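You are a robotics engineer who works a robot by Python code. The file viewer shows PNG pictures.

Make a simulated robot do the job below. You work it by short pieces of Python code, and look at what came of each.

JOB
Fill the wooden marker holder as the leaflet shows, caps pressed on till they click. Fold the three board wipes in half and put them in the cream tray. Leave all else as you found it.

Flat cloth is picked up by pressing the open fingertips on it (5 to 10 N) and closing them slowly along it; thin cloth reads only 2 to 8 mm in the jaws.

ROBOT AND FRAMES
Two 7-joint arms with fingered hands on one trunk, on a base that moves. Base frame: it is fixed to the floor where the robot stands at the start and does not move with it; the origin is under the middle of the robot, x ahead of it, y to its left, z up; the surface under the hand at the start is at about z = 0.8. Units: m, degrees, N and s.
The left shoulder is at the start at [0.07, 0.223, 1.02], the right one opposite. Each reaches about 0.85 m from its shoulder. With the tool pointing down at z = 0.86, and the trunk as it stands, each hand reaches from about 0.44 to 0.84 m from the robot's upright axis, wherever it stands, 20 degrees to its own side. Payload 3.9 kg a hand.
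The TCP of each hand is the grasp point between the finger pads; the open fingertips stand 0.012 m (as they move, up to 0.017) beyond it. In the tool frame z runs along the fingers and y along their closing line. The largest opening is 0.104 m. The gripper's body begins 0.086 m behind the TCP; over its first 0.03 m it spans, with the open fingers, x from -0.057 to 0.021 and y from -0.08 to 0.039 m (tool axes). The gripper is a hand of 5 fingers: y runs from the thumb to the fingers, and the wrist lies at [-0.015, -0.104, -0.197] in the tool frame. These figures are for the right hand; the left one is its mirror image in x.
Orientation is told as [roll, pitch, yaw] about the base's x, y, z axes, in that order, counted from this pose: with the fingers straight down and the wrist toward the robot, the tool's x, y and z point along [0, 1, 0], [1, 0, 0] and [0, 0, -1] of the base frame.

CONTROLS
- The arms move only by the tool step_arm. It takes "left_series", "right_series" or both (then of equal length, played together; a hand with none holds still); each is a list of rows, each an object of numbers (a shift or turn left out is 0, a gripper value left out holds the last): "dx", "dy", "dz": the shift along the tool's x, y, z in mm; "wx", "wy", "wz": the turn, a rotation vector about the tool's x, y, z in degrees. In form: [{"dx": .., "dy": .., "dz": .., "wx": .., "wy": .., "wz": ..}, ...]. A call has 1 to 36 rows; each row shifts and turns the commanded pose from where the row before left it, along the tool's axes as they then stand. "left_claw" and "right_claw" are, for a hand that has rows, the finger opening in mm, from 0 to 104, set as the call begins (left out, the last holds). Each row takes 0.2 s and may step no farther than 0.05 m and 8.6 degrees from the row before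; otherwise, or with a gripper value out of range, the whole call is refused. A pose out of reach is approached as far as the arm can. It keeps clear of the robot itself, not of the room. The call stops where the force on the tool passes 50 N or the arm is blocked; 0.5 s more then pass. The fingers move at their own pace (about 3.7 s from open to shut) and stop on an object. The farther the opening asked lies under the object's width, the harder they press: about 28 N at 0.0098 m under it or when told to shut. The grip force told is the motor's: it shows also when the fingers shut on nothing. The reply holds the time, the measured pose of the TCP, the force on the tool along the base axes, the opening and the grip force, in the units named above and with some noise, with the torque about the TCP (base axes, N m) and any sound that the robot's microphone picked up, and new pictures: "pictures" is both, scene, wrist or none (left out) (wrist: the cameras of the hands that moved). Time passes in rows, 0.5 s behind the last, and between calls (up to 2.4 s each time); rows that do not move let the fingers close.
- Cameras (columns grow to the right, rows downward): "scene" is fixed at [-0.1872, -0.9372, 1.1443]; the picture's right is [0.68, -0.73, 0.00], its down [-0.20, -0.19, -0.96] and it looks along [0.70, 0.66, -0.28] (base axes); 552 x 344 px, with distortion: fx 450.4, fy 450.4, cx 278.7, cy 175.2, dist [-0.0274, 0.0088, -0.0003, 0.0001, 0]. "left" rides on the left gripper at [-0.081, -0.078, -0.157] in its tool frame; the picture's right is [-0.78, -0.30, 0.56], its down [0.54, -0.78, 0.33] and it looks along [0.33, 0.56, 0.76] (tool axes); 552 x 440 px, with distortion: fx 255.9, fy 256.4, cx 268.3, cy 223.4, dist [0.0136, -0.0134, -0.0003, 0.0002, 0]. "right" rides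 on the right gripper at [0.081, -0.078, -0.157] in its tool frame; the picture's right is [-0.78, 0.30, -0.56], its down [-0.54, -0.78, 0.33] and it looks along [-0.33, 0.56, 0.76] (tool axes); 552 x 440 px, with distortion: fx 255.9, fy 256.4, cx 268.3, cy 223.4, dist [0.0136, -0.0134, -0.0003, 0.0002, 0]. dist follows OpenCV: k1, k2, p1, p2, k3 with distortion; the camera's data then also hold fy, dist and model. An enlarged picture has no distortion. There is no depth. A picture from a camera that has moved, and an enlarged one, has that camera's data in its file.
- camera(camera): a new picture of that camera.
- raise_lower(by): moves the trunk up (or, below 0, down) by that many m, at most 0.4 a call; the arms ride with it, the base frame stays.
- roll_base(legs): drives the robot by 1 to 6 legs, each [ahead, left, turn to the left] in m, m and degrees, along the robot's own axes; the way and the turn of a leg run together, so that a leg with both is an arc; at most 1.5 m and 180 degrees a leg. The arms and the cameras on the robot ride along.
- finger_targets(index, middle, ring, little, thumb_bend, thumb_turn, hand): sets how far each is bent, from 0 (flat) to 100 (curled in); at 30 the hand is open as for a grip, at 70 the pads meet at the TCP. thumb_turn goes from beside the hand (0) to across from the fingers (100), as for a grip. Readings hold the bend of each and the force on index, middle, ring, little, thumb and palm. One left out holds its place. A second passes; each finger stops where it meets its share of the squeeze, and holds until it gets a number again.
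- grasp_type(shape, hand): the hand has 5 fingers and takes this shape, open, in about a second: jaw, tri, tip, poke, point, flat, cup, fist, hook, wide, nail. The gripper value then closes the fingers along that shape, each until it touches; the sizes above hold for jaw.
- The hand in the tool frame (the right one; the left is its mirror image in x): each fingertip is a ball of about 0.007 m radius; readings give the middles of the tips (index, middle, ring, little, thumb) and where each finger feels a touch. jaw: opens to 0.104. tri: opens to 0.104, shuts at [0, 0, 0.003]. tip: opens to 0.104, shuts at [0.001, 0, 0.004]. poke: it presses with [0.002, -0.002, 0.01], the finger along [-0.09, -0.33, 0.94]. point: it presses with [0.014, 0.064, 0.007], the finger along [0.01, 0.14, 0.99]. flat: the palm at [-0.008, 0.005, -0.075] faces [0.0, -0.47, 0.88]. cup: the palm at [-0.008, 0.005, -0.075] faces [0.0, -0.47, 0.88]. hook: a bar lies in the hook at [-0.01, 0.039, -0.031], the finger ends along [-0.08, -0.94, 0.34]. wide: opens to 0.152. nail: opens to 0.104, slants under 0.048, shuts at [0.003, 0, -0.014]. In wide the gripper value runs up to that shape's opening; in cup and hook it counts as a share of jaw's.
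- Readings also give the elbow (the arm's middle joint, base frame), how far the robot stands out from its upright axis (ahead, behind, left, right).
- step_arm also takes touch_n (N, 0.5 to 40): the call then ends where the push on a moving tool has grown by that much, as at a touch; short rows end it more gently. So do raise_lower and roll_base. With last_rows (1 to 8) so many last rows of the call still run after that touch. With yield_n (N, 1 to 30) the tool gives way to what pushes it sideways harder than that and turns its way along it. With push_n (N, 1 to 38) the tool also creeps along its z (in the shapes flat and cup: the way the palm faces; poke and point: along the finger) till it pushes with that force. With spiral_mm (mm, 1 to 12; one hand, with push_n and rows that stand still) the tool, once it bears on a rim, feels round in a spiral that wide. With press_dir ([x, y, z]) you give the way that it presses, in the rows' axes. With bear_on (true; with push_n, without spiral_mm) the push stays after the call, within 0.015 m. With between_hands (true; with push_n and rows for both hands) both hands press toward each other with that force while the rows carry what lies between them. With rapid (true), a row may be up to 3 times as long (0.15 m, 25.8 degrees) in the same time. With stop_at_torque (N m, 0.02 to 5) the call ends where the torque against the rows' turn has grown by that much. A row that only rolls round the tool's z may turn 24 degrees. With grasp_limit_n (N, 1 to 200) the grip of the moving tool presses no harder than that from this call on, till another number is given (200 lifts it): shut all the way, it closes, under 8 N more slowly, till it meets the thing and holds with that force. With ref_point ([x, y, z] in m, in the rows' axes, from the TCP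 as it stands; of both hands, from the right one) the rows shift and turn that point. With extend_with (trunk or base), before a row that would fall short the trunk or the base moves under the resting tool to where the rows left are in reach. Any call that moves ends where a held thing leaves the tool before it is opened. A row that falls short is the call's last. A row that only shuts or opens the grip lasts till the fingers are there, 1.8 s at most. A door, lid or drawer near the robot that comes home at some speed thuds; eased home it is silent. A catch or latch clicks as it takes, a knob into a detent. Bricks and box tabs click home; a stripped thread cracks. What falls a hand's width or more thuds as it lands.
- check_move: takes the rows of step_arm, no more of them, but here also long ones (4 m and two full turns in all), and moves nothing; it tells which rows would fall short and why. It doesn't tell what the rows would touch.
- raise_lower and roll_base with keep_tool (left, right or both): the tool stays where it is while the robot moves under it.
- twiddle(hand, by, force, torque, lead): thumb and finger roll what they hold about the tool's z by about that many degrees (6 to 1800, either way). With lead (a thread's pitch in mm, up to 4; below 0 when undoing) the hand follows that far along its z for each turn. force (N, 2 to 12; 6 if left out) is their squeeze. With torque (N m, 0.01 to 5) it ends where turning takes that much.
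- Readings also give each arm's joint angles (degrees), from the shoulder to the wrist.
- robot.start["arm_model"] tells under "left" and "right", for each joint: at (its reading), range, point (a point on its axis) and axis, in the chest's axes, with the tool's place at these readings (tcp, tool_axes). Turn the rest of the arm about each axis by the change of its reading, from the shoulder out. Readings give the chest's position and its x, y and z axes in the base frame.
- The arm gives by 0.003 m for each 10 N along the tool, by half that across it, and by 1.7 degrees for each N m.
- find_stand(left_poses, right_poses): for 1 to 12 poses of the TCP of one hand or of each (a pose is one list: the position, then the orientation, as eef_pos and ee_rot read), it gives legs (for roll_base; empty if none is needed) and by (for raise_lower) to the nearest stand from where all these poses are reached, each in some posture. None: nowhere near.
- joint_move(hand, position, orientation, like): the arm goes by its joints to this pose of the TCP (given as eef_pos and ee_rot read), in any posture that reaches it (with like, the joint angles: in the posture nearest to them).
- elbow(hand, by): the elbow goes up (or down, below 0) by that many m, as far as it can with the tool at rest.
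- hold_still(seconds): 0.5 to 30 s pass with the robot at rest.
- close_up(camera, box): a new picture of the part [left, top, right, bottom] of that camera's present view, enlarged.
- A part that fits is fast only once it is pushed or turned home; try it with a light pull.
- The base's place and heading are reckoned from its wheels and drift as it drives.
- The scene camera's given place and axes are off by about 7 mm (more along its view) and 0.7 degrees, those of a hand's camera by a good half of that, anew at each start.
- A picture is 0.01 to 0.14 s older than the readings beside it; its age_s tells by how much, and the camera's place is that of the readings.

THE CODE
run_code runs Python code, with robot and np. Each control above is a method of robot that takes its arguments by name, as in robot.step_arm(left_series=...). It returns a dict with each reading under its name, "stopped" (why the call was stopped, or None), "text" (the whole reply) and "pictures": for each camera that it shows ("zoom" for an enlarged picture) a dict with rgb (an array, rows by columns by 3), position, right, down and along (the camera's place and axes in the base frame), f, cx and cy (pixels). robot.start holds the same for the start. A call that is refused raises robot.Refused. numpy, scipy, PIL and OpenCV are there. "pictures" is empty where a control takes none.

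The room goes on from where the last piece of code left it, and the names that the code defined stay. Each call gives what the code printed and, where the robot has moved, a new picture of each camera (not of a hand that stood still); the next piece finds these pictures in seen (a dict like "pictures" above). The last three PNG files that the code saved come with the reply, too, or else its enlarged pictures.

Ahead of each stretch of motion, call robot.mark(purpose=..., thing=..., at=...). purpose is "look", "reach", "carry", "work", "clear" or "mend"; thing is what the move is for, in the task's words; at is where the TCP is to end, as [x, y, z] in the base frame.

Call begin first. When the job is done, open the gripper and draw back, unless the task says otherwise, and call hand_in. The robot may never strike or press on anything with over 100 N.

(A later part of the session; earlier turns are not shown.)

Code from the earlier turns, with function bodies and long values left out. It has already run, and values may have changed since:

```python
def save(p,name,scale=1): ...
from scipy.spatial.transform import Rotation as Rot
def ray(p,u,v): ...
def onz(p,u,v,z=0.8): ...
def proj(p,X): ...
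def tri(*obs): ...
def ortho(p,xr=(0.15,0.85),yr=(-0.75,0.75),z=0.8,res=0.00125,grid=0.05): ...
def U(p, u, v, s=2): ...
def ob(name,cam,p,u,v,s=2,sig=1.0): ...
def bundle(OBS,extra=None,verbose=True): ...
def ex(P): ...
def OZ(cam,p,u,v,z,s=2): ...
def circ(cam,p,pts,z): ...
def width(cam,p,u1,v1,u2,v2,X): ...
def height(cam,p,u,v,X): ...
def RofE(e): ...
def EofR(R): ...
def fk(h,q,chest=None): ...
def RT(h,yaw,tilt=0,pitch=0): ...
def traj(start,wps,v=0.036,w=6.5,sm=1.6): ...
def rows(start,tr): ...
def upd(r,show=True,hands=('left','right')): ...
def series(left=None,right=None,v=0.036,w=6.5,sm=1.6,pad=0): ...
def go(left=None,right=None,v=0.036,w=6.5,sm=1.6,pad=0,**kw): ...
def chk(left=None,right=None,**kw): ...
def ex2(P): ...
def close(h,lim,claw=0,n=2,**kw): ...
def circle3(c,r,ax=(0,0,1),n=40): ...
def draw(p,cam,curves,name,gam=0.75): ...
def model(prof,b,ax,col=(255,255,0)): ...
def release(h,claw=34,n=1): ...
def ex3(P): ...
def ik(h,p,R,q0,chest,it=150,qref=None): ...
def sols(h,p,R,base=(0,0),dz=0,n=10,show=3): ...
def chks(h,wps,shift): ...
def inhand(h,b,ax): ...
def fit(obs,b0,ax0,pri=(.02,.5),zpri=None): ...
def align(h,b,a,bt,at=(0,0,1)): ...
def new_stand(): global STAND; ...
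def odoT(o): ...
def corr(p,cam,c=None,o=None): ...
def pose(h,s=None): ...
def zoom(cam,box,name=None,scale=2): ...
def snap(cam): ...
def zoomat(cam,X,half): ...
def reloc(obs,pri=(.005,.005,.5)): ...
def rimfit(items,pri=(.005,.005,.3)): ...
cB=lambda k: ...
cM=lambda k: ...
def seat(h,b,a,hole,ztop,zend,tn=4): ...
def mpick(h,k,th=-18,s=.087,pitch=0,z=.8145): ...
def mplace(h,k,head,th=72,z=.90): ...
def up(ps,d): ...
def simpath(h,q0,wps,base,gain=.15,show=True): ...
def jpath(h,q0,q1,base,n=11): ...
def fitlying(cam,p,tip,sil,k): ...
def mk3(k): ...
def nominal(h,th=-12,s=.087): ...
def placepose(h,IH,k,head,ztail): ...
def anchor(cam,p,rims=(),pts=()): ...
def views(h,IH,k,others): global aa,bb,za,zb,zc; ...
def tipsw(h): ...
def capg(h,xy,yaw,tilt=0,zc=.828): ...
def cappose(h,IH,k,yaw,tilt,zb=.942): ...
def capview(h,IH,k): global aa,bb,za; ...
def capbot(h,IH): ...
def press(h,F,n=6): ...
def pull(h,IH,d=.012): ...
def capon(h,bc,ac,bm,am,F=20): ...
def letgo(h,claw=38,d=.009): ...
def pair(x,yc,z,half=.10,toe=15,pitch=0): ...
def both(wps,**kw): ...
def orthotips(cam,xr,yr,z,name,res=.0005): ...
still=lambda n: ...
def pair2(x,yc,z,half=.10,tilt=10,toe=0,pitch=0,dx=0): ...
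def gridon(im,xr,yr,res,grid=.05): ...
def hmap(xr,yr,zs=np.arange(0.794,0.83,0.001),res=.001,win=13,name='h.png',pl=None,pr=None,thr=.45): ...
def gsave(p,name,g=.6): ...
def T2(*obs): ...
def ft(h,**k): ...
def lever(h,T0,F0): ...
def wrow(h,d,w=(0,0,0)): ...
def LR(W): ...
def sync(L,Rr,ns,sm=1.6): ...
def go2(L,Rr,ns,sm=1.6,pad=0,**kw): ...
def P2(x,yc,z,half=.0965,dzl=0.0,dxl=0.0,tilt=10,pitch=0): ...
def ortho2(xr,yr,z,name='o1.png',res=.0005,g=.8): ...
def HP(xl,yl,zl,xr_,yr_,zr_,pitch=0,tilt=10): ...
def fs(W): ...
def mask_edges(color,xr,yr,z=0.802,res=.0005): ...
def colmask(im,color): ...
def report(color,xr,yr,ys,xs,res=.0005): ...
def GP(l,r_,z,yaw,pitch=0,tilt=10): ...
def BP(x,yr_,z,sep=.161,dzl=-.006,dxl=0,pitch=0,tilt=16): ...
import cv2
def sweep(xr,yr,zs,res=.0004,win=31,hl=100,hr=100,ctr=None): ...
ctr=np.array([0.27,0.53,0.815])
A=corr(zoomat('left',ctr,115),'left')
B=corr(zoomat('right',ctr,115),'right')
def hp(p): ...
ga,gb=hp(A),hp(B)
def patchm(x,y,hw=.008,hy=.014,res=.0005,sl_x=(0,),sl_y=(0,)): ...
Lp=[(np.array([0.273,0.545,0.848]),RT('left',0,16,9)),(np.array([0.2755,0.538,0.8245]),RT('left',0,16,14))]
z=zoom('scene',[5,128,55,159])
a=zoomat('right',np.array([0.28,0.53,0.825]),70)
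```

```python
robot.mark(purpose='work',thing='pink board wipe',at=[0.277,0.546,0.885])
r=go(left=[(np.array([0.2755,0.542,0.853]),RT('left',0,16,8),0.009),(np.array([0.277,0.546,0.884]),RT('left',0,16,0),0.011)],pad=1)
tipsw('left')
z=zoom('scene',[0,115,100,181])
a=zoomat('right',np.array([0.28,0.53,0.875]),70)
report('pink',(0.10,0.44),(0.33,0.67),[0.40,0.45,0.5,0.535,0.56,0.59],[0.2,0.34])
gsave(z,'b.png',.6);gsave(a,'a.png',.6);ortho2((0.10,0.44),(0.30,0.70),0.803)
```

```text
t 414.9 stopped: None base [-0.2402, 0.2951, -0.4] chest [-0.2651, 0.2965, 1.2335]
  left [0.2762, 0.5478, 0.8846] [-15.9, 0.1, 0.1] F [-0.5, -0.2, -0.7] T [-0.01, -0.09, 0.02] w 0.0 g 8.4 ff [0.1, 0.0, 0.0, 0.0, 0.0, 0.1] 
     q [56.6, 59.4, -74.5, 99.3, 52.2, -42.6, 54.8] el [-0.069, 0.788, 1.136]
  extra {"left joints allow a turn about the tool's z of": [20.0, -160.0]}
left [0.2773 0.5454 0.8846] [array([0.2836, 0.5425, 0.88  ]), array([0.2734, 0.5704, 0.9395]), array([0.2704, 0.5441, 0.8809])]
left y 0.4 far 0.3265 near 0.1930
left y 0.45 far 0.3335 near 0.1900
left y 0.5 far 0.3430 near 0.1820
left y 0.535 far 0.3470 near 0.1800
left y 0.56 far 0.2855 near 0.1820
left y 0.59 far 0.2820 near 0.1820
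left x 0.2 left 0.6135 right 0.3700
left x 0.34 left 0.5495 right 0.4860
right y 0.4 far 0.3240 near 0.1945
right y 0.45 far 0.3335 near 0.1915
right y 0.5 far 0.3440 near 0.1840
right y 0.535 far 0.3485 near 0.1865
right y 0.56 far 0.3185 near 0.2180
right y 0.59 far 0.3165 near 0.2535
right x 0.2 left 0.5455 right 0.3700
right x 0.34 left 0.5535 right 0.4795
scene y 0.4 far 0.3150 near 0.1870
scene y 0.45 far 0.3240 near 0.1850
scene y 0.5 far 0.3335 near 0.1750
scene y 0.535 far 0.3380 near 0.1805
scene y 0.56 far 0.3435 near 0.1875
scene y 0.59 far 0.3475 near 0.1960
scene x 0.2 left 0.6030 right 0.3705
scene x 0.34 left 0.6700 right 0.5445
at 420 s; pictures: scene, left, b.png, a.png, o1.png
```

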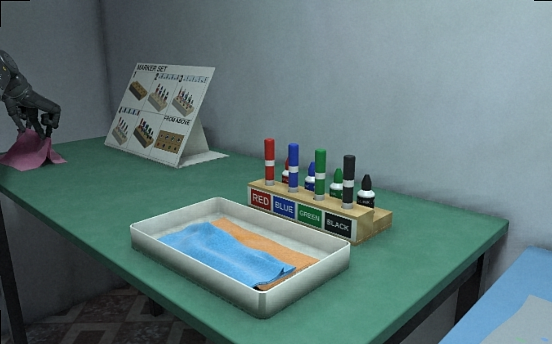

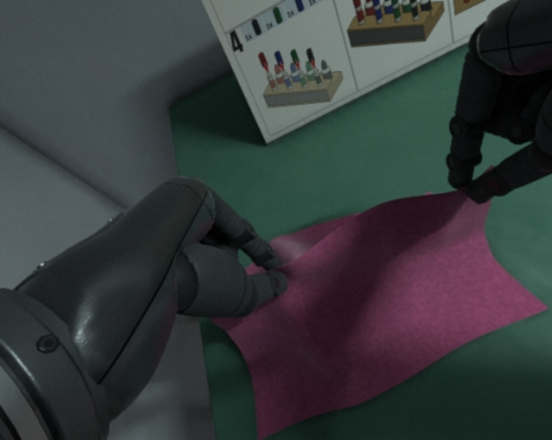

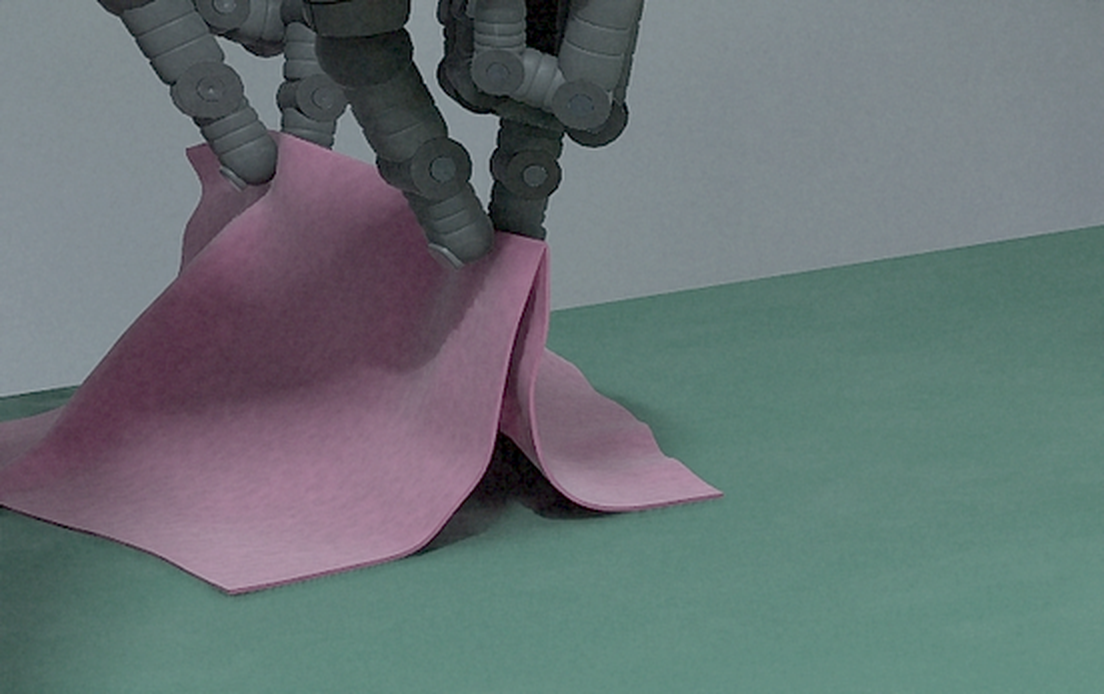

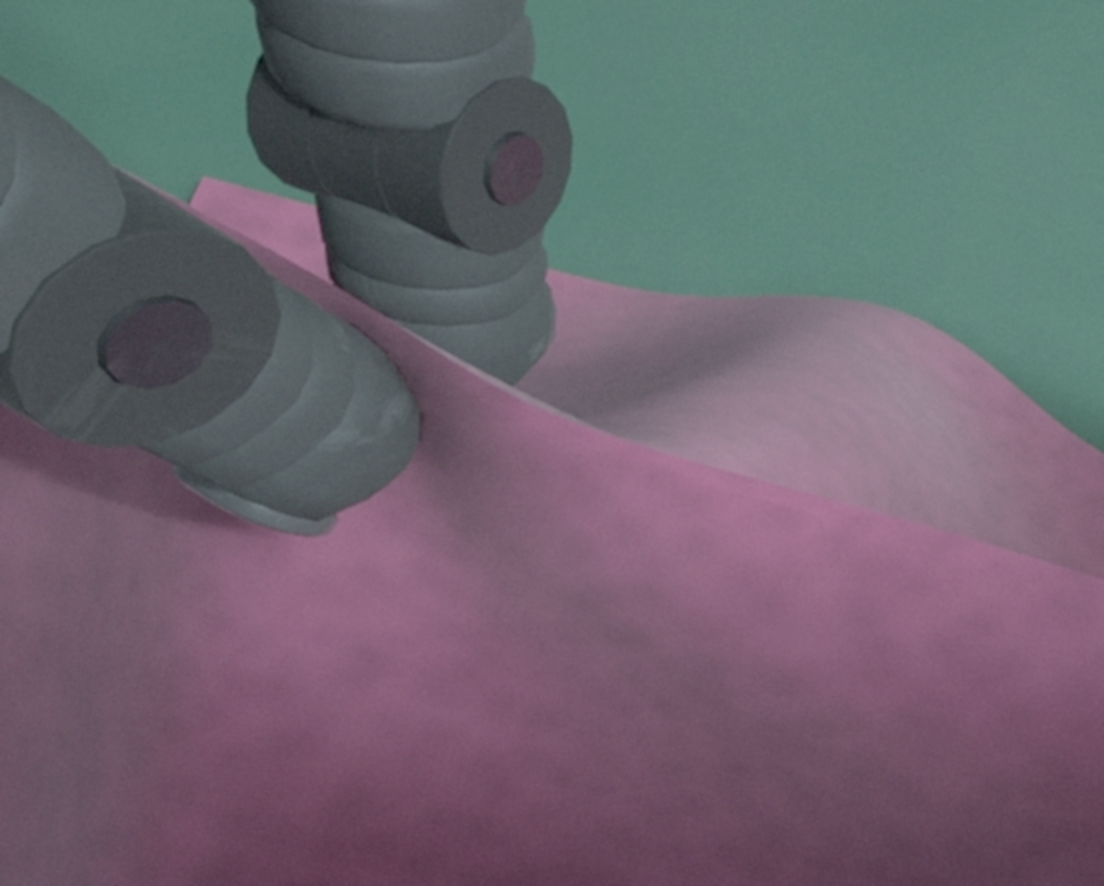

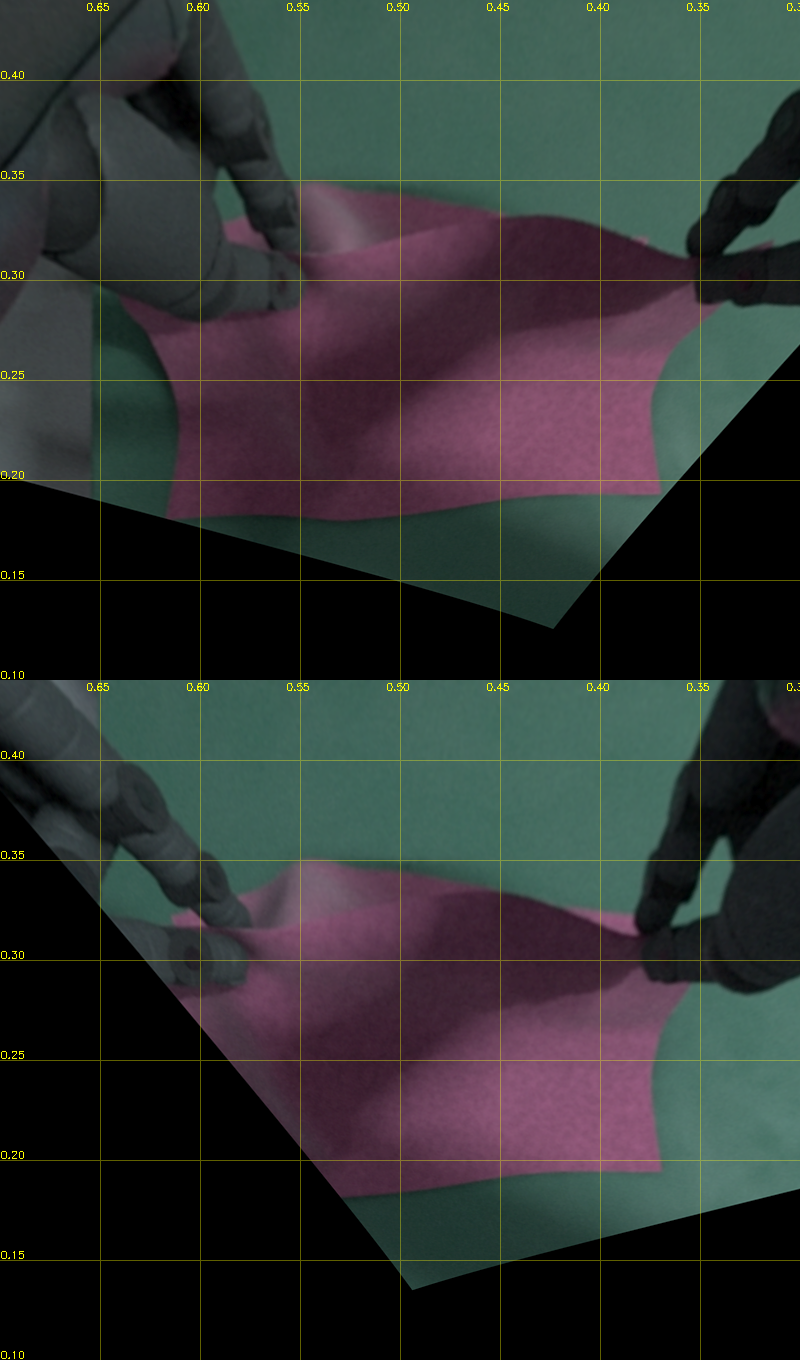

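```python
def PP(x,yr_,z,pitch=0,sep=.154,dzl=0,dxl=-.001,tl=16,tr=10): return (np.array([x+dxl,yr_+sep,z+dzl]),RT('left',0,tl,pitch)),(np.array([x,yr_,z]),RT('right',0,tr,pitch))
W=[PP(0.278,0.392,0.96),PP(0.278,0.35,0.992),PP(0.278,0.295-0.23,0.995)]
ns=[6,3,12]
S=sync([w[0] for w in W],[w[1] for w in W],ns,1.6)
c_=robot.check_move(**S);print(c_['text'])
print(max(np.linalg.norm([r_.get('dx',0),r_.get('dy',0),r_.get('dz',0)]) for r_ in S['left_series']))
```

```text
every row is in reach
left fingertips at the last pose, as now bent (base frame): [[0.282, 0.218, 0.99], [0.272, 0.246, 1.049], [0.271, 0.264, 1.051], [0.269, 0.276, 1.052], [0.268, 0.22, 0.991]]
right fingertips at the last pose, as now bent (base frame): [[0.285, 0.07, 0.991], [0.276, 0.049, 1.052], [0.274, 0.031, 1.055], [0.273, 0.018, 1.058], [0.272, 0.066, 0.992]]
23.30744913112544
at 423 s; pictures: scene
```

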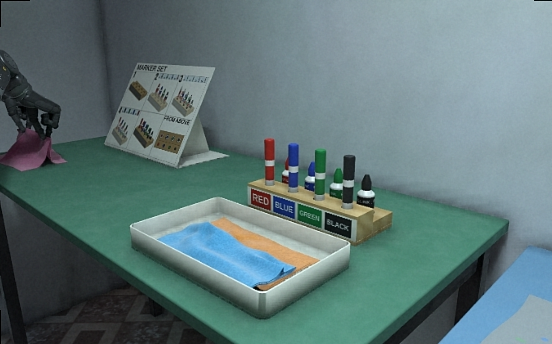

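```python
robot.mark(purpose='carry',thing='pink board wipe',at=[0.278,0.065,0.995])
r=go2([w[0] for w in W],[w[1] for w in W],ns,sm=1.6)
z=zoomat('scene',np.array([0.278,0.12,0.92]),60);gsave(z,'b.png',.7)
```

```text
t 429.4 stopped: None base [-0.2401, 0.2951, -0.4] chest [-0.2648, 0.2928, 1.2331]
  left [0.275, 0.2213, 0.9946] [-16.1, -0.1, 0.0] F [-0.4, 0.1, -0.5] T [-0.03, -0.07, 0.0] w 0.0 g 8.0 ff [0.0, 0.0, 0.0, 0.1, 0.0, 0.0] 
     q [72.9, 14.7, -77.6, 94.7, 39.8, -76.7, 84.0] el [0.083, 0.58, 1.14]
  right [0.2778, 0.0663, 0.9955] [10.0, 0.0, 0.2] F [0.2, 0.2, 0.4] T [-0.03, 0.06, 0.0] w 0.0 g 8.1 ff [0.0, 0.1, 0.0, 0.0, 0.0, 0.0] 
     q [43.7, 43.8, -33.9, 107.4, 45.7, -81.0, 41.2] el [-0.05, -0.149, 1.067]
  extra {"left joints allow a turn about the tool's z of": [140.0, -110.0], "right joints allow a turn about the tool's z of": [140.0, -190.0]}
at 430 s; pictures: scene, right, left, b.png
```

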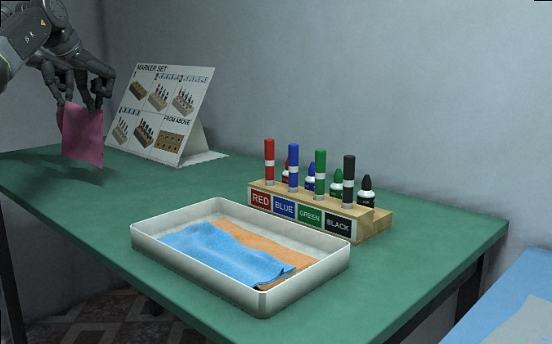

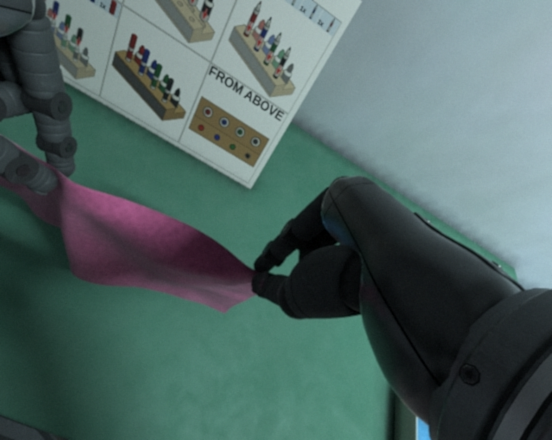

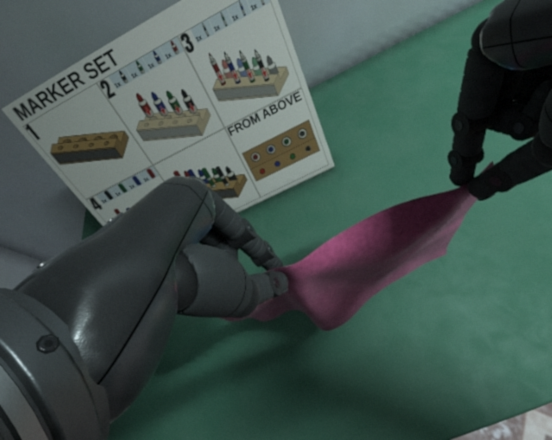

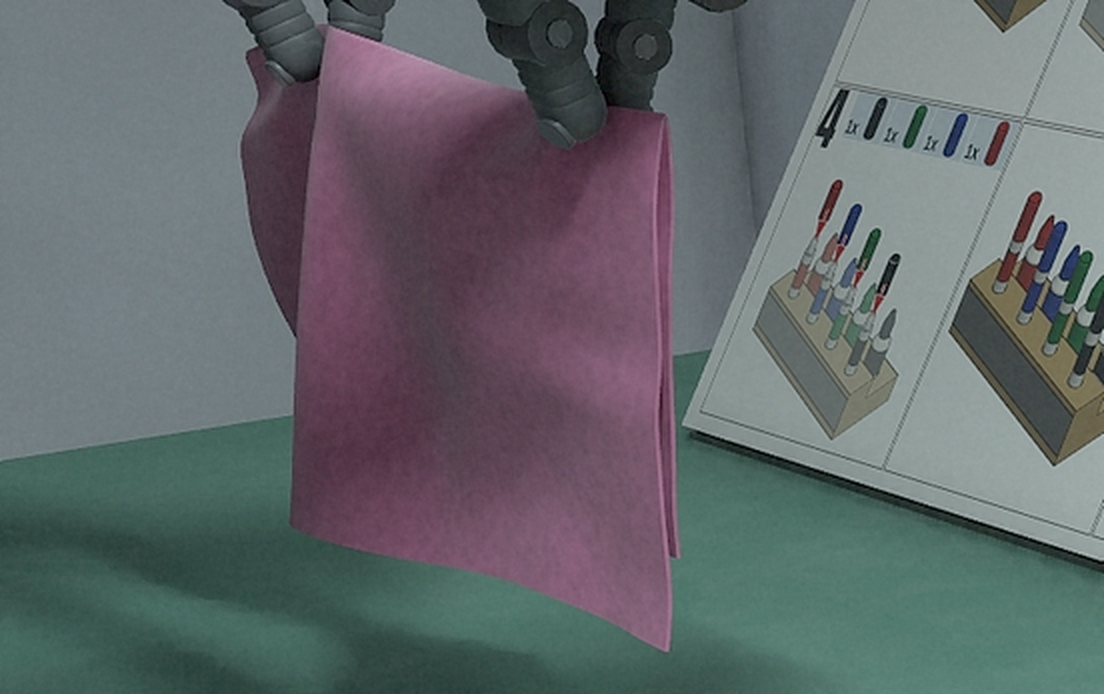

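```python
robot.mark(purpose='carry',thing='pink board wipe',at=[0.278,-0.515,0.995])
r=robot.roll_base(legs=[[0.004,-0.58,0]]);upd(r);new_stand()
z=zoom('scene',[130,90,340,320]);gsave(z,'b.png',.8)
ortho2((0.12,0.44),(-0.62,-0.22),0.838)
```

```text
t 434.9 stopped: None base [-0.2395, -0.2767, -0.2] chest [-0.2617, -0.2787, 1.2331]
  left [0.2781, -0.3501, 0.9943] [-16.0, -0.1, 0.0] F [-0.4, -0.2, -0.1] T [0.01, -0.05, 0.01] w 0.0 g 7.9 ff [0.0, 0.0, 0.0, 0.0, 0.0, 0.0] 
     q [72.9, 14.7, -77.7, 94.6, 39.8, -76.7, 84.0] el [0.086, 0.009, 1.14]
  right [0.2816, -0.5049, 0.9949] [10.1, 0.0, 0.2] F [0.0, -0.5, 0.3] T [0.05, 0.03, 0.03] w 0.0 g 7.8 ff [0.0, 0.0, 0.0, 0.1, 0.1, 0.0] 
     q [43.7, 43.7, -34.0, 107.2, 45.7, -80.9, 41.1] el [-0.047, -0.719, 1.0671]
at 437 s; pictures: scene, right, left, b.png, o1.png
```

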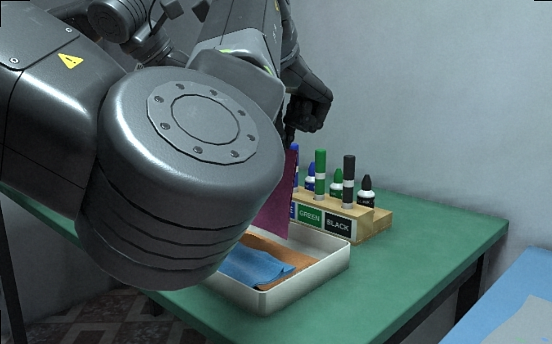

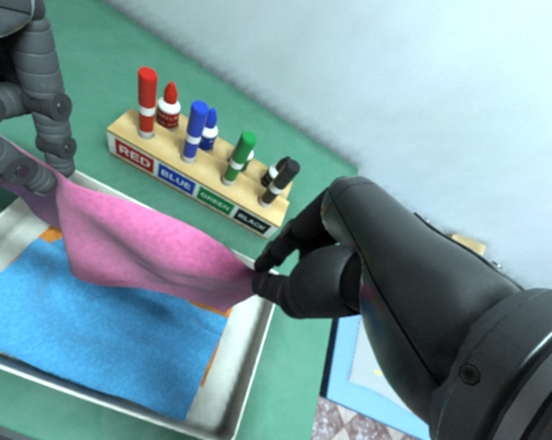

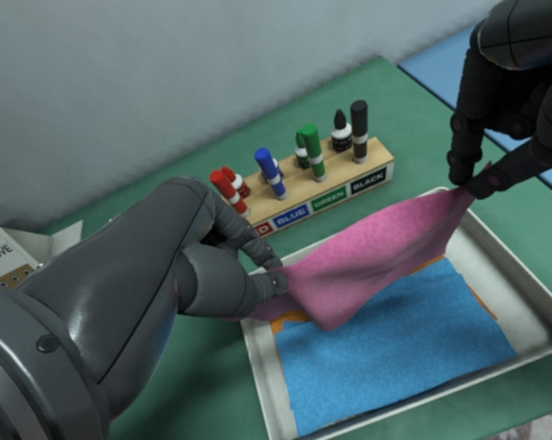

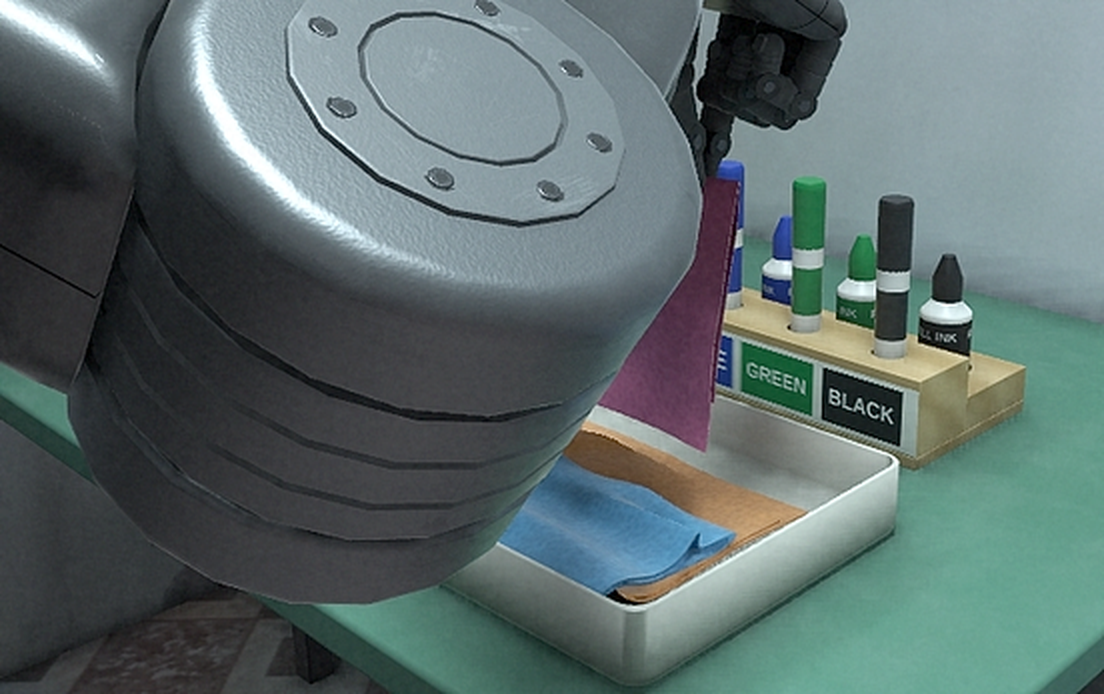

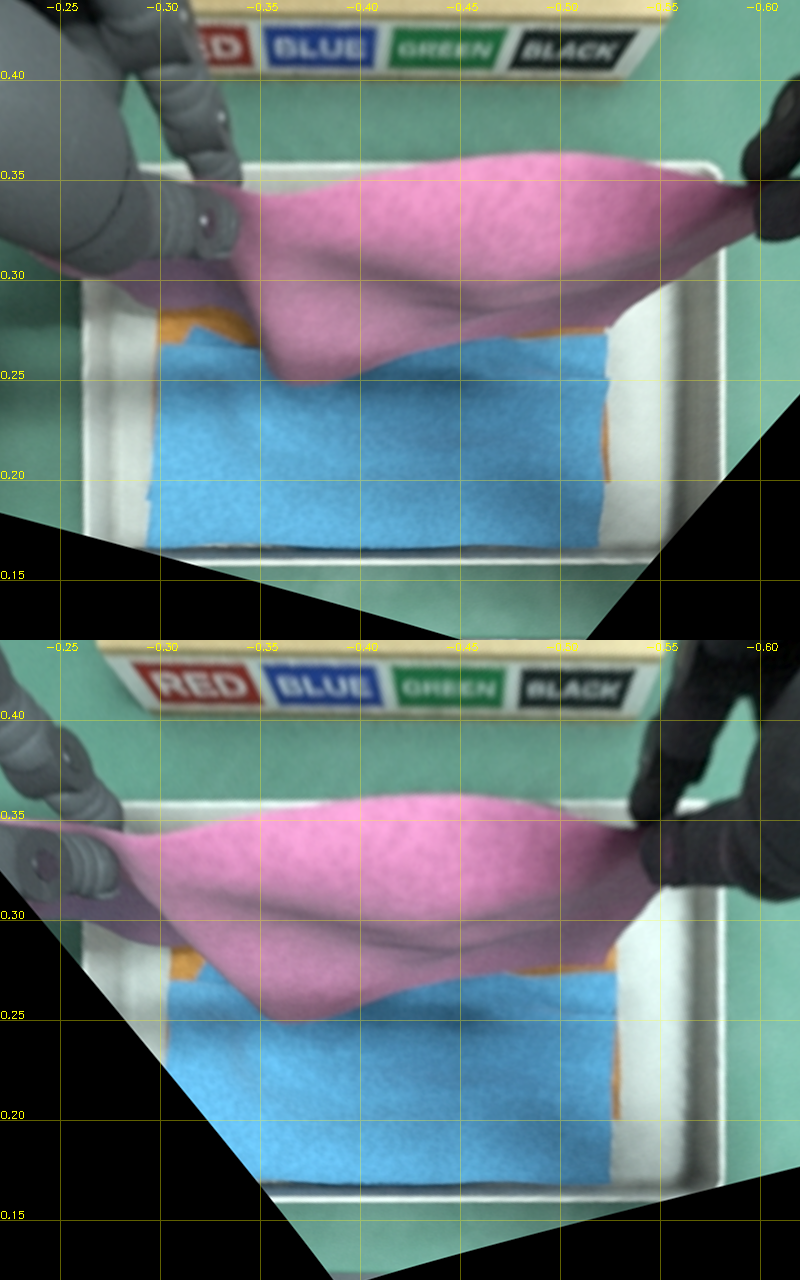

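```python
print(pose('left')[0],pose('right')[0])
y0=-0.513
pts=[(0.385,0.995,8),(0.405,0.985,11),(0.403,0.962,12),(0.375,0.942,12),(0.33,0.935,12),(0.29,0.915,12),(0.260,0.887,12)]
W=[PP(x,y0,z,pitch=p) for x,z,p in pts];ns=[5,2,2,3,3,3,3]
W2=[PP(0.236,y0,0.861,pitch=12),PP(0.213,y0,0.838,pitch=12)]
S=sync([w[0] for w in W+W2],[w[1] for w in W+W2],ns+[3,3],1.0)
c_=robot.check_move(**S);print(c_['text'],len(S['left_series']))
p,R=pose('right');p=p.copy();R=R.copy()
for r_ in S['right_series']:
    p=p+R@np.array([r_.get('dx',0),r_.get('dy',0),r_.get('dz',0)])/1000;R=R@Rot.from_rotvec([r_.get('wx',0),r_.get('wy',0),r_.get('wz',0)],degrees=True).as_matrix();print(p.round(4))
```

```text
[ 0.2769 -0.3525  0.9943] [ 0.28   -0.5073  0.9949]
every row is in reach
left fingertips at the last pose, as now bent (base frame): [[0.221, -0.36, 0.836], [0.198, -0.332, 0.891], [0.196, -0.315, 0.893], [0.193, -0.303, 0.893], [0.207, -0.358, 0.833]]
right fingertips at the last pose, as now bent (base frame): [[0.222, -0.508, 0.835], [0.2, -0.528, 0.893], [0.196, -0.546, 0.896], [0.194, -0.558, 0.898], [0.209, -0.512, 0.834]] 28
[ 0.2905 -0.5079  0.9949]
[ 0.3115 -0.509   0.9949]
[ 0.3325 -0.5101  0.995 ]
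[ 0.3535 -0.5113  0.995 ]
[ 0.3745 -0.5124  0.995 ]
[ 0.39   -0.513   0.9925]
[ 0.4    -0.513   0.9875]
[ 0.4045 -0.513   0.9792]
[ 0.4035 -0.513   0.9677]
[ 0.3983 -0.513   0.9587]
[ 0.389 -0.513  0.952]
[ 0.3797 -0.513   0.9453]
[ 0.3675 -0.513   0.9408]
[ 0.3525 -0.513   0.9385]
[ 0.3375 -0.513   0.9362]
[ 0.3233 -0.513   0.9317]
[ 0.31  -0.513  0.925]
[ 0.2967 -0.513   0.9183]
[ 0.285  -0.513   0.9103]
[ 0.275 -0.513  0.901]
[ 0.265  -0.513   0.8917]
[ 0.256  -0.513   0.8827]
[ 0.248 -0.513  0.874]
[ 0.24   -0.513   0.8653]
[ 0.2322 -0.513   0.8572]
[ 0.2245 -0.513   0.8495]
[ 0.2168 -0.513   0.8418]
[ 0.213 -0.513  0.838]
at 440 s; pictures: scene
```

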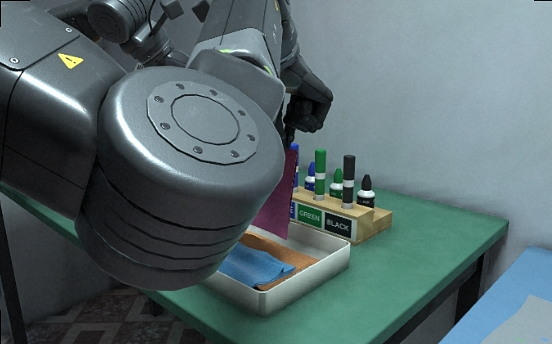

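```python
robot.mark(purpose='carry',thing='pink board wipe',at=[0.213,-0.513,0.838])
r=go2([w[0] for w in W],[w[1] for w in W],ns,sm=1.0)
z=zoom('scene',[190,170,370,300]);gsave(z,'b.png',.8)
ortho2((0.12,0.44),(-0.62,-0.22),0.838)
```

```text
t 445.2 stopped: None base [-0.2395, -0.2767, -0.2] chest [-0.2627, -0.2782, 1.2336]
  left [0.2599, -0.3567, 0.8872] [-16.6, -11.4, 3.5] F [-0.6, 0.1, -0.1] T [0.0, -0.05, 0.0] w 0.0 g 8.4 ff [0.1, 0.0, 0.1, 0.1, 0.0, 0.1] 
     q [58.9, 13.7, -86.4, 95.3, 10.1, -72.0, 97.8] el [0.054, 0.003, 1.066]
  right [0.2617, -0.5101, 0.887] [10.3, -12.0, -2.1] F [0.4, 0.0, 0.2] T [-0.01, 0.06, 0.01] w 0.0 g 7.5 ff [0.0, 0.0, 0.1, 0.0, 0.0, 0.1] 
     q [20.6, 45.5, -33.0, 111.0, 22.6, -56.6, 48.7] el [-0.129, -0.726, 1.017]
  extra {"left joints allow a turn about the tool's z of": [230.0, -110.0], "right joints allow a turn about the tool's z of": [100.0, -210.0]}
at 447 s; pictures: scene, right, left, b.png, o1.png
```

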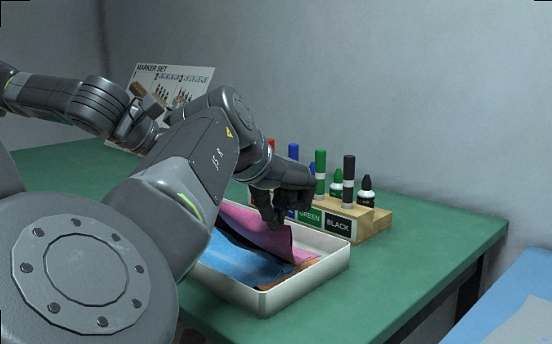

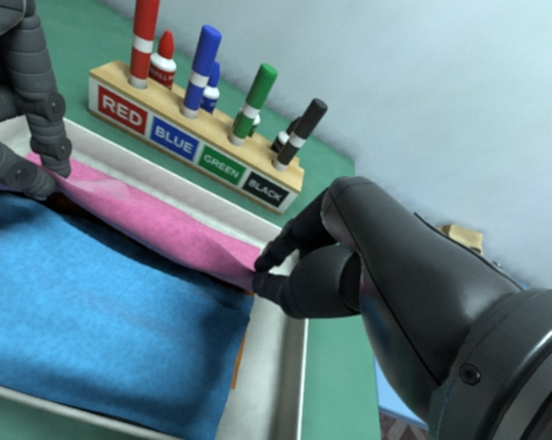

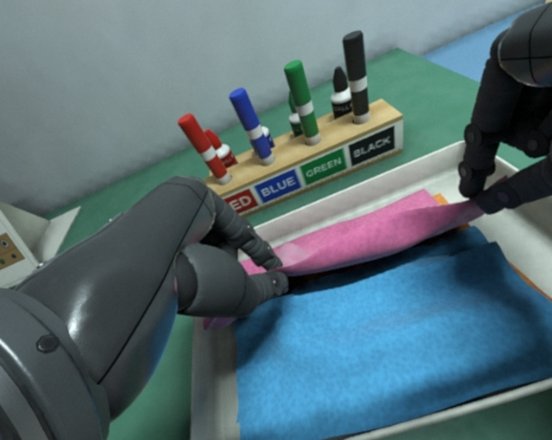

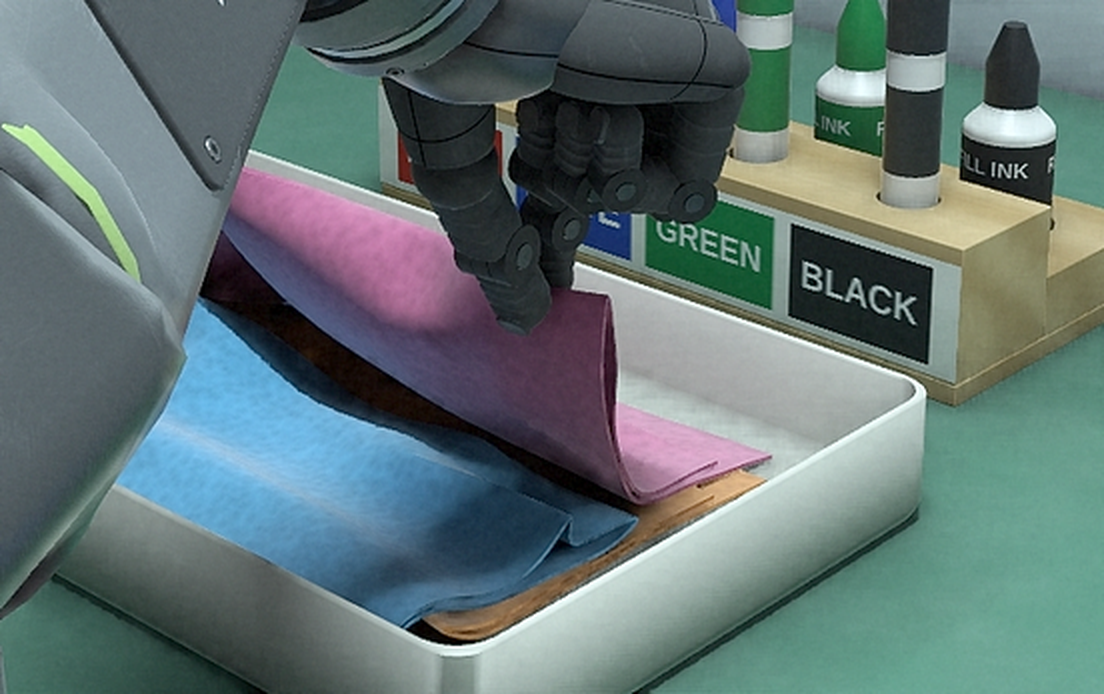

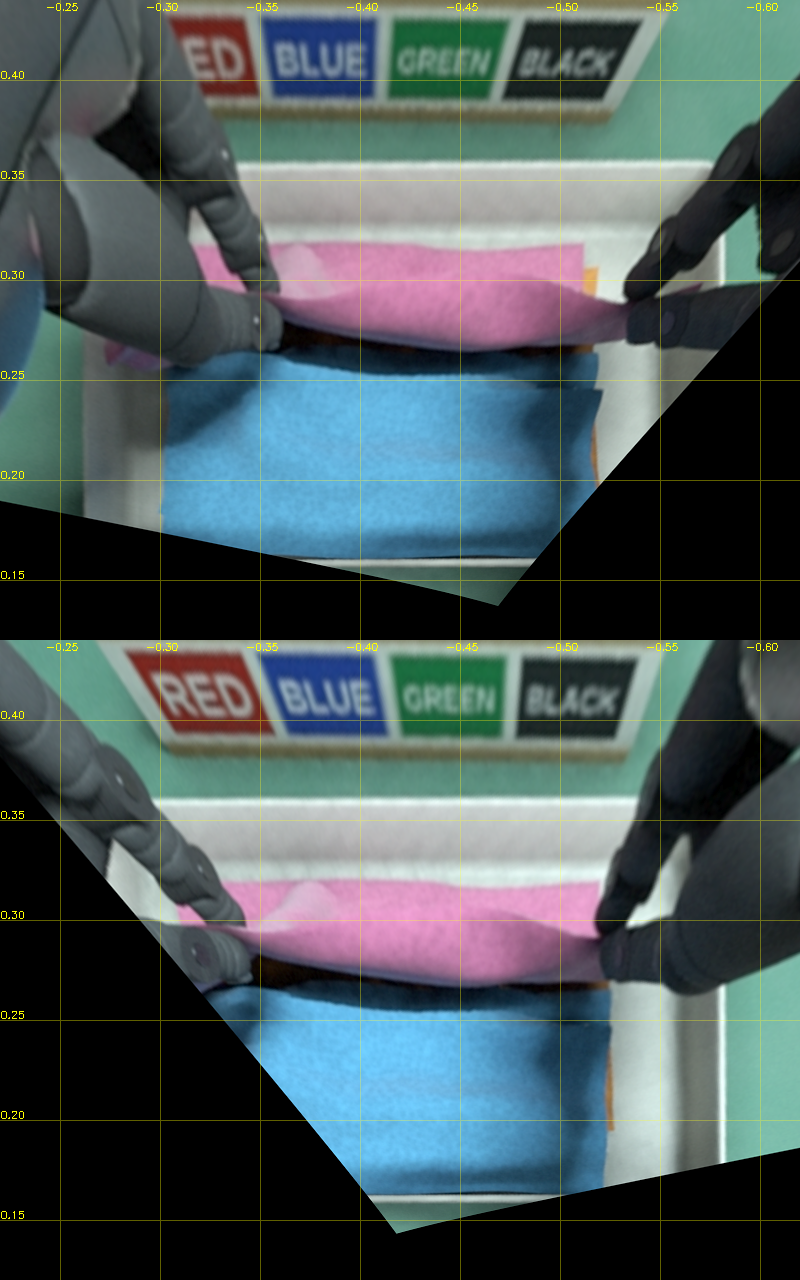

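```python
W2=[PP(0.236,y0,0.866,pitch=12),PP(0.213,y0,0.839,pitch=12)]
r=go2([w[0] for w in W2],[w[1] for w in W2],[3,4],sm=1.0)
z=zoom('scene',[170,190,360,310]);gsave(z,'b.png',.8)
ortho2((0.12,0.44),(-0.62,-0.22),0.82)
```

```text
t 452.1 stopped: None base [-0.2395, -0.2767, -0.2] chest [-0.2631, -0.2782, 1.2328]
  left [0.2134, -0.3561, 0.839] [-16.2, -11.8, 3.4] F [-0.9, 0.2, 0.1] T [-0.02, -0.09, 0.01] w 0.0 g 8.1 ff [0.1, 0.0, 0.1, 0.1, 0.0, 0.1] 
     q [52.8, 14.1, -91.0, 98.0, 1.5, -73.9, 103.2] el [0.033, 0.005, 1.035]
  right [0.2135, -0.5113, 0.8396] [9.9, -11.7, -2.0] F [1.0, -0.3, 0.5] T [0.03, 0.15, 0.05] w 0.0 g 8.2 ff [0.1, 0.0, 0.0, 0.0, 0.0, 0.0] 
     q [9.2, 47.0, -31.8, 114.4, 14.5, -51.4, 53.0] el [-0.174, -0.732, 1.007]
  extra {"left joints allow a turn about the tool's z of": [360.0, -120.0], "right joints allow a turn about the tool's z of": [100.0, -40.0]}
at 452 s; pictures: scene, right, left, b.png, o1.png
```

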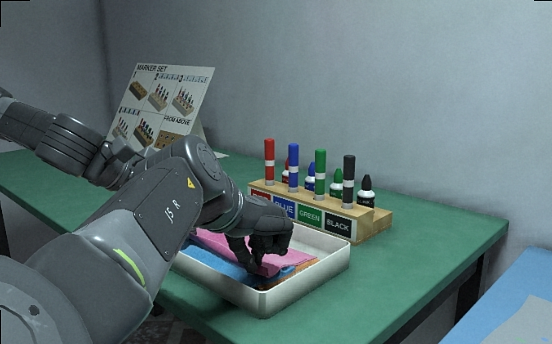

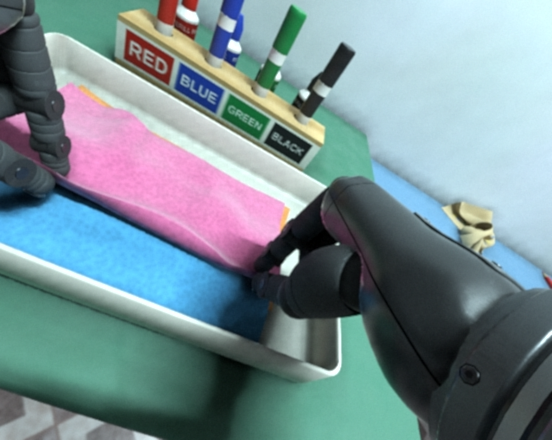

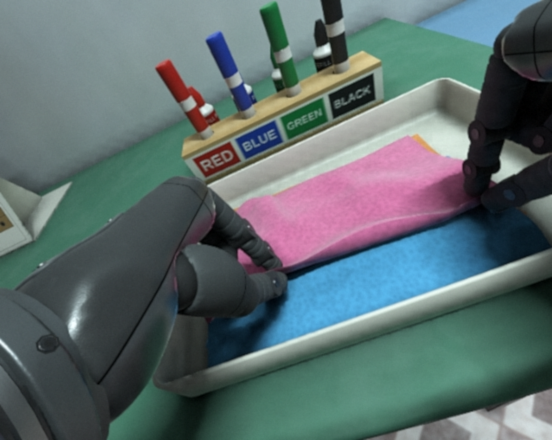

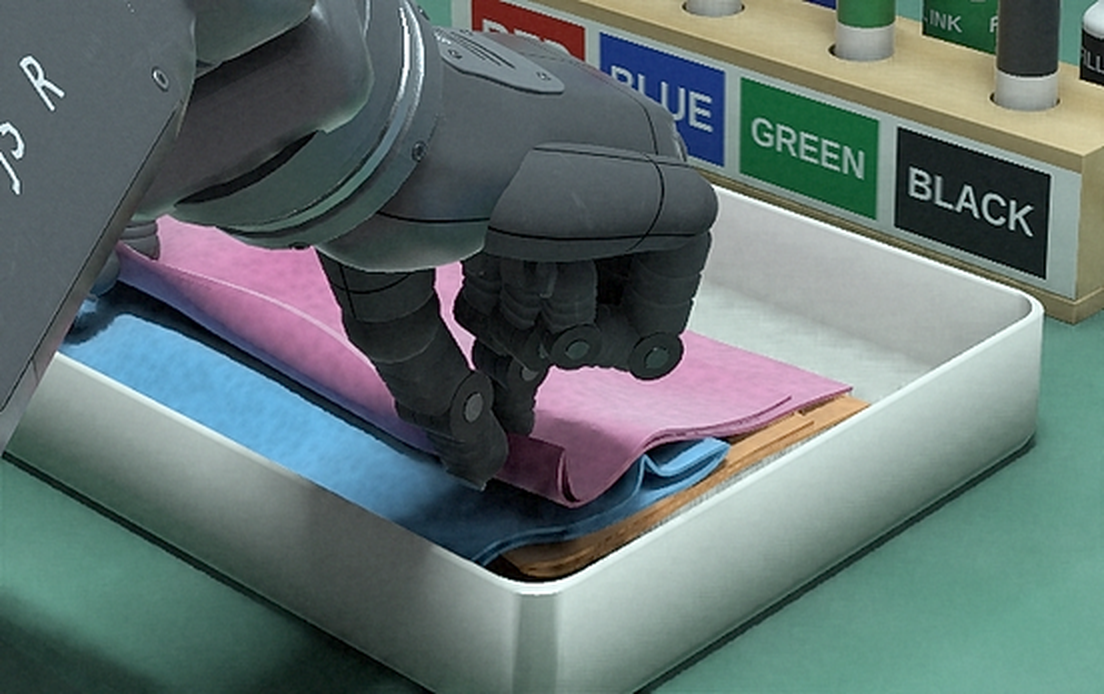

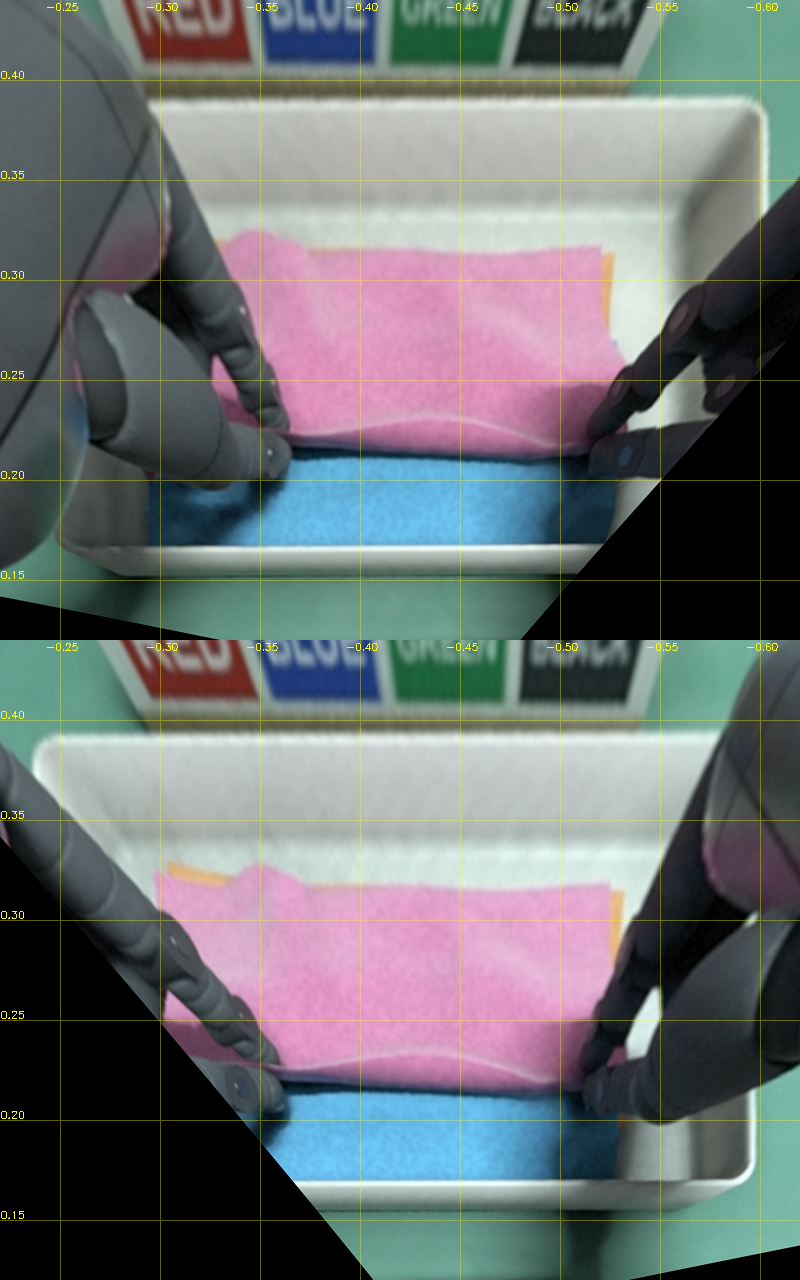

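```python
for p_,x_,z_ in[(22,0.205,0.836),(28,0.205,0.836),(35,0.205,0.836)]:
    W3=[PP(x_,y0,z_,pitch=p_)]
    S=sync([w[0] for w in W3],[w[1] for w in W3],[5],1.0)
    print(p_,robot.check_move(**S)['text'])
z=zoom('scene',[215,235,315,298]);gsave(z,'b.png',.7)
a=zoomat('right',np.array([0.215,-0.40,0.835]),130);gsave(a,'a.png',.8)
```

```text
22 every row is in reach
left fingertips at the last pose, as now bent (base frame): [[0.214, -0.36, 0.835], [0.181, -0.334, 0.885], [0.177, -0.317, 0.887], [0.174, -0.305, 0.886], [0.201, -0.359, 0.83]]
right fingertips at the last pose, as now bent (base frame): [[0.216, -0.508, 0.834], [0.183, -0.528, 0.888], [0.179, -0.546, 0.889], [0.176, -0.558, 0.891], [0.203, -0.512, 0.831]]
28 every row is in reach
left fingertips at the last pose, as now bent (base frame): [[0.214, -0.36, 0.836], [0.175, -0.335, 0.882], [0.171, -0.318, 0.883], [0.167, -0.306, 0.883], [0.201, -0.359, 0.83]]
right fingertips at the last pose, as now bent (base frame): [[0.216, -0.508, 0.835], [0.178, -0.528, 0.885], [0.173, -0.545, 0.886], [0.169, -0.558, 0.887], [0.203, -0.512, 0.83]]
35 every row is in reach
left fingertips at the last pose, as now bent (base frame): [[0.214, -0.359, 0.837], [0.169, -0.336, 0.878], [0.164, -0.319, 0.879], [0.16, -0.307, 0.878], [0.202, -0.36, 0.829]]
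right fingertips at the last pose, as now bent (base frame): [[0.216, -0.508, 0.836], [0.172, -0.527, 0.881], [0.166, -0.544, 0.881], [0.162, -0.557, 0.882], [0.204, -0.511, 0.83]]
at 452 s; pictures: scene, b.png, a.png
```

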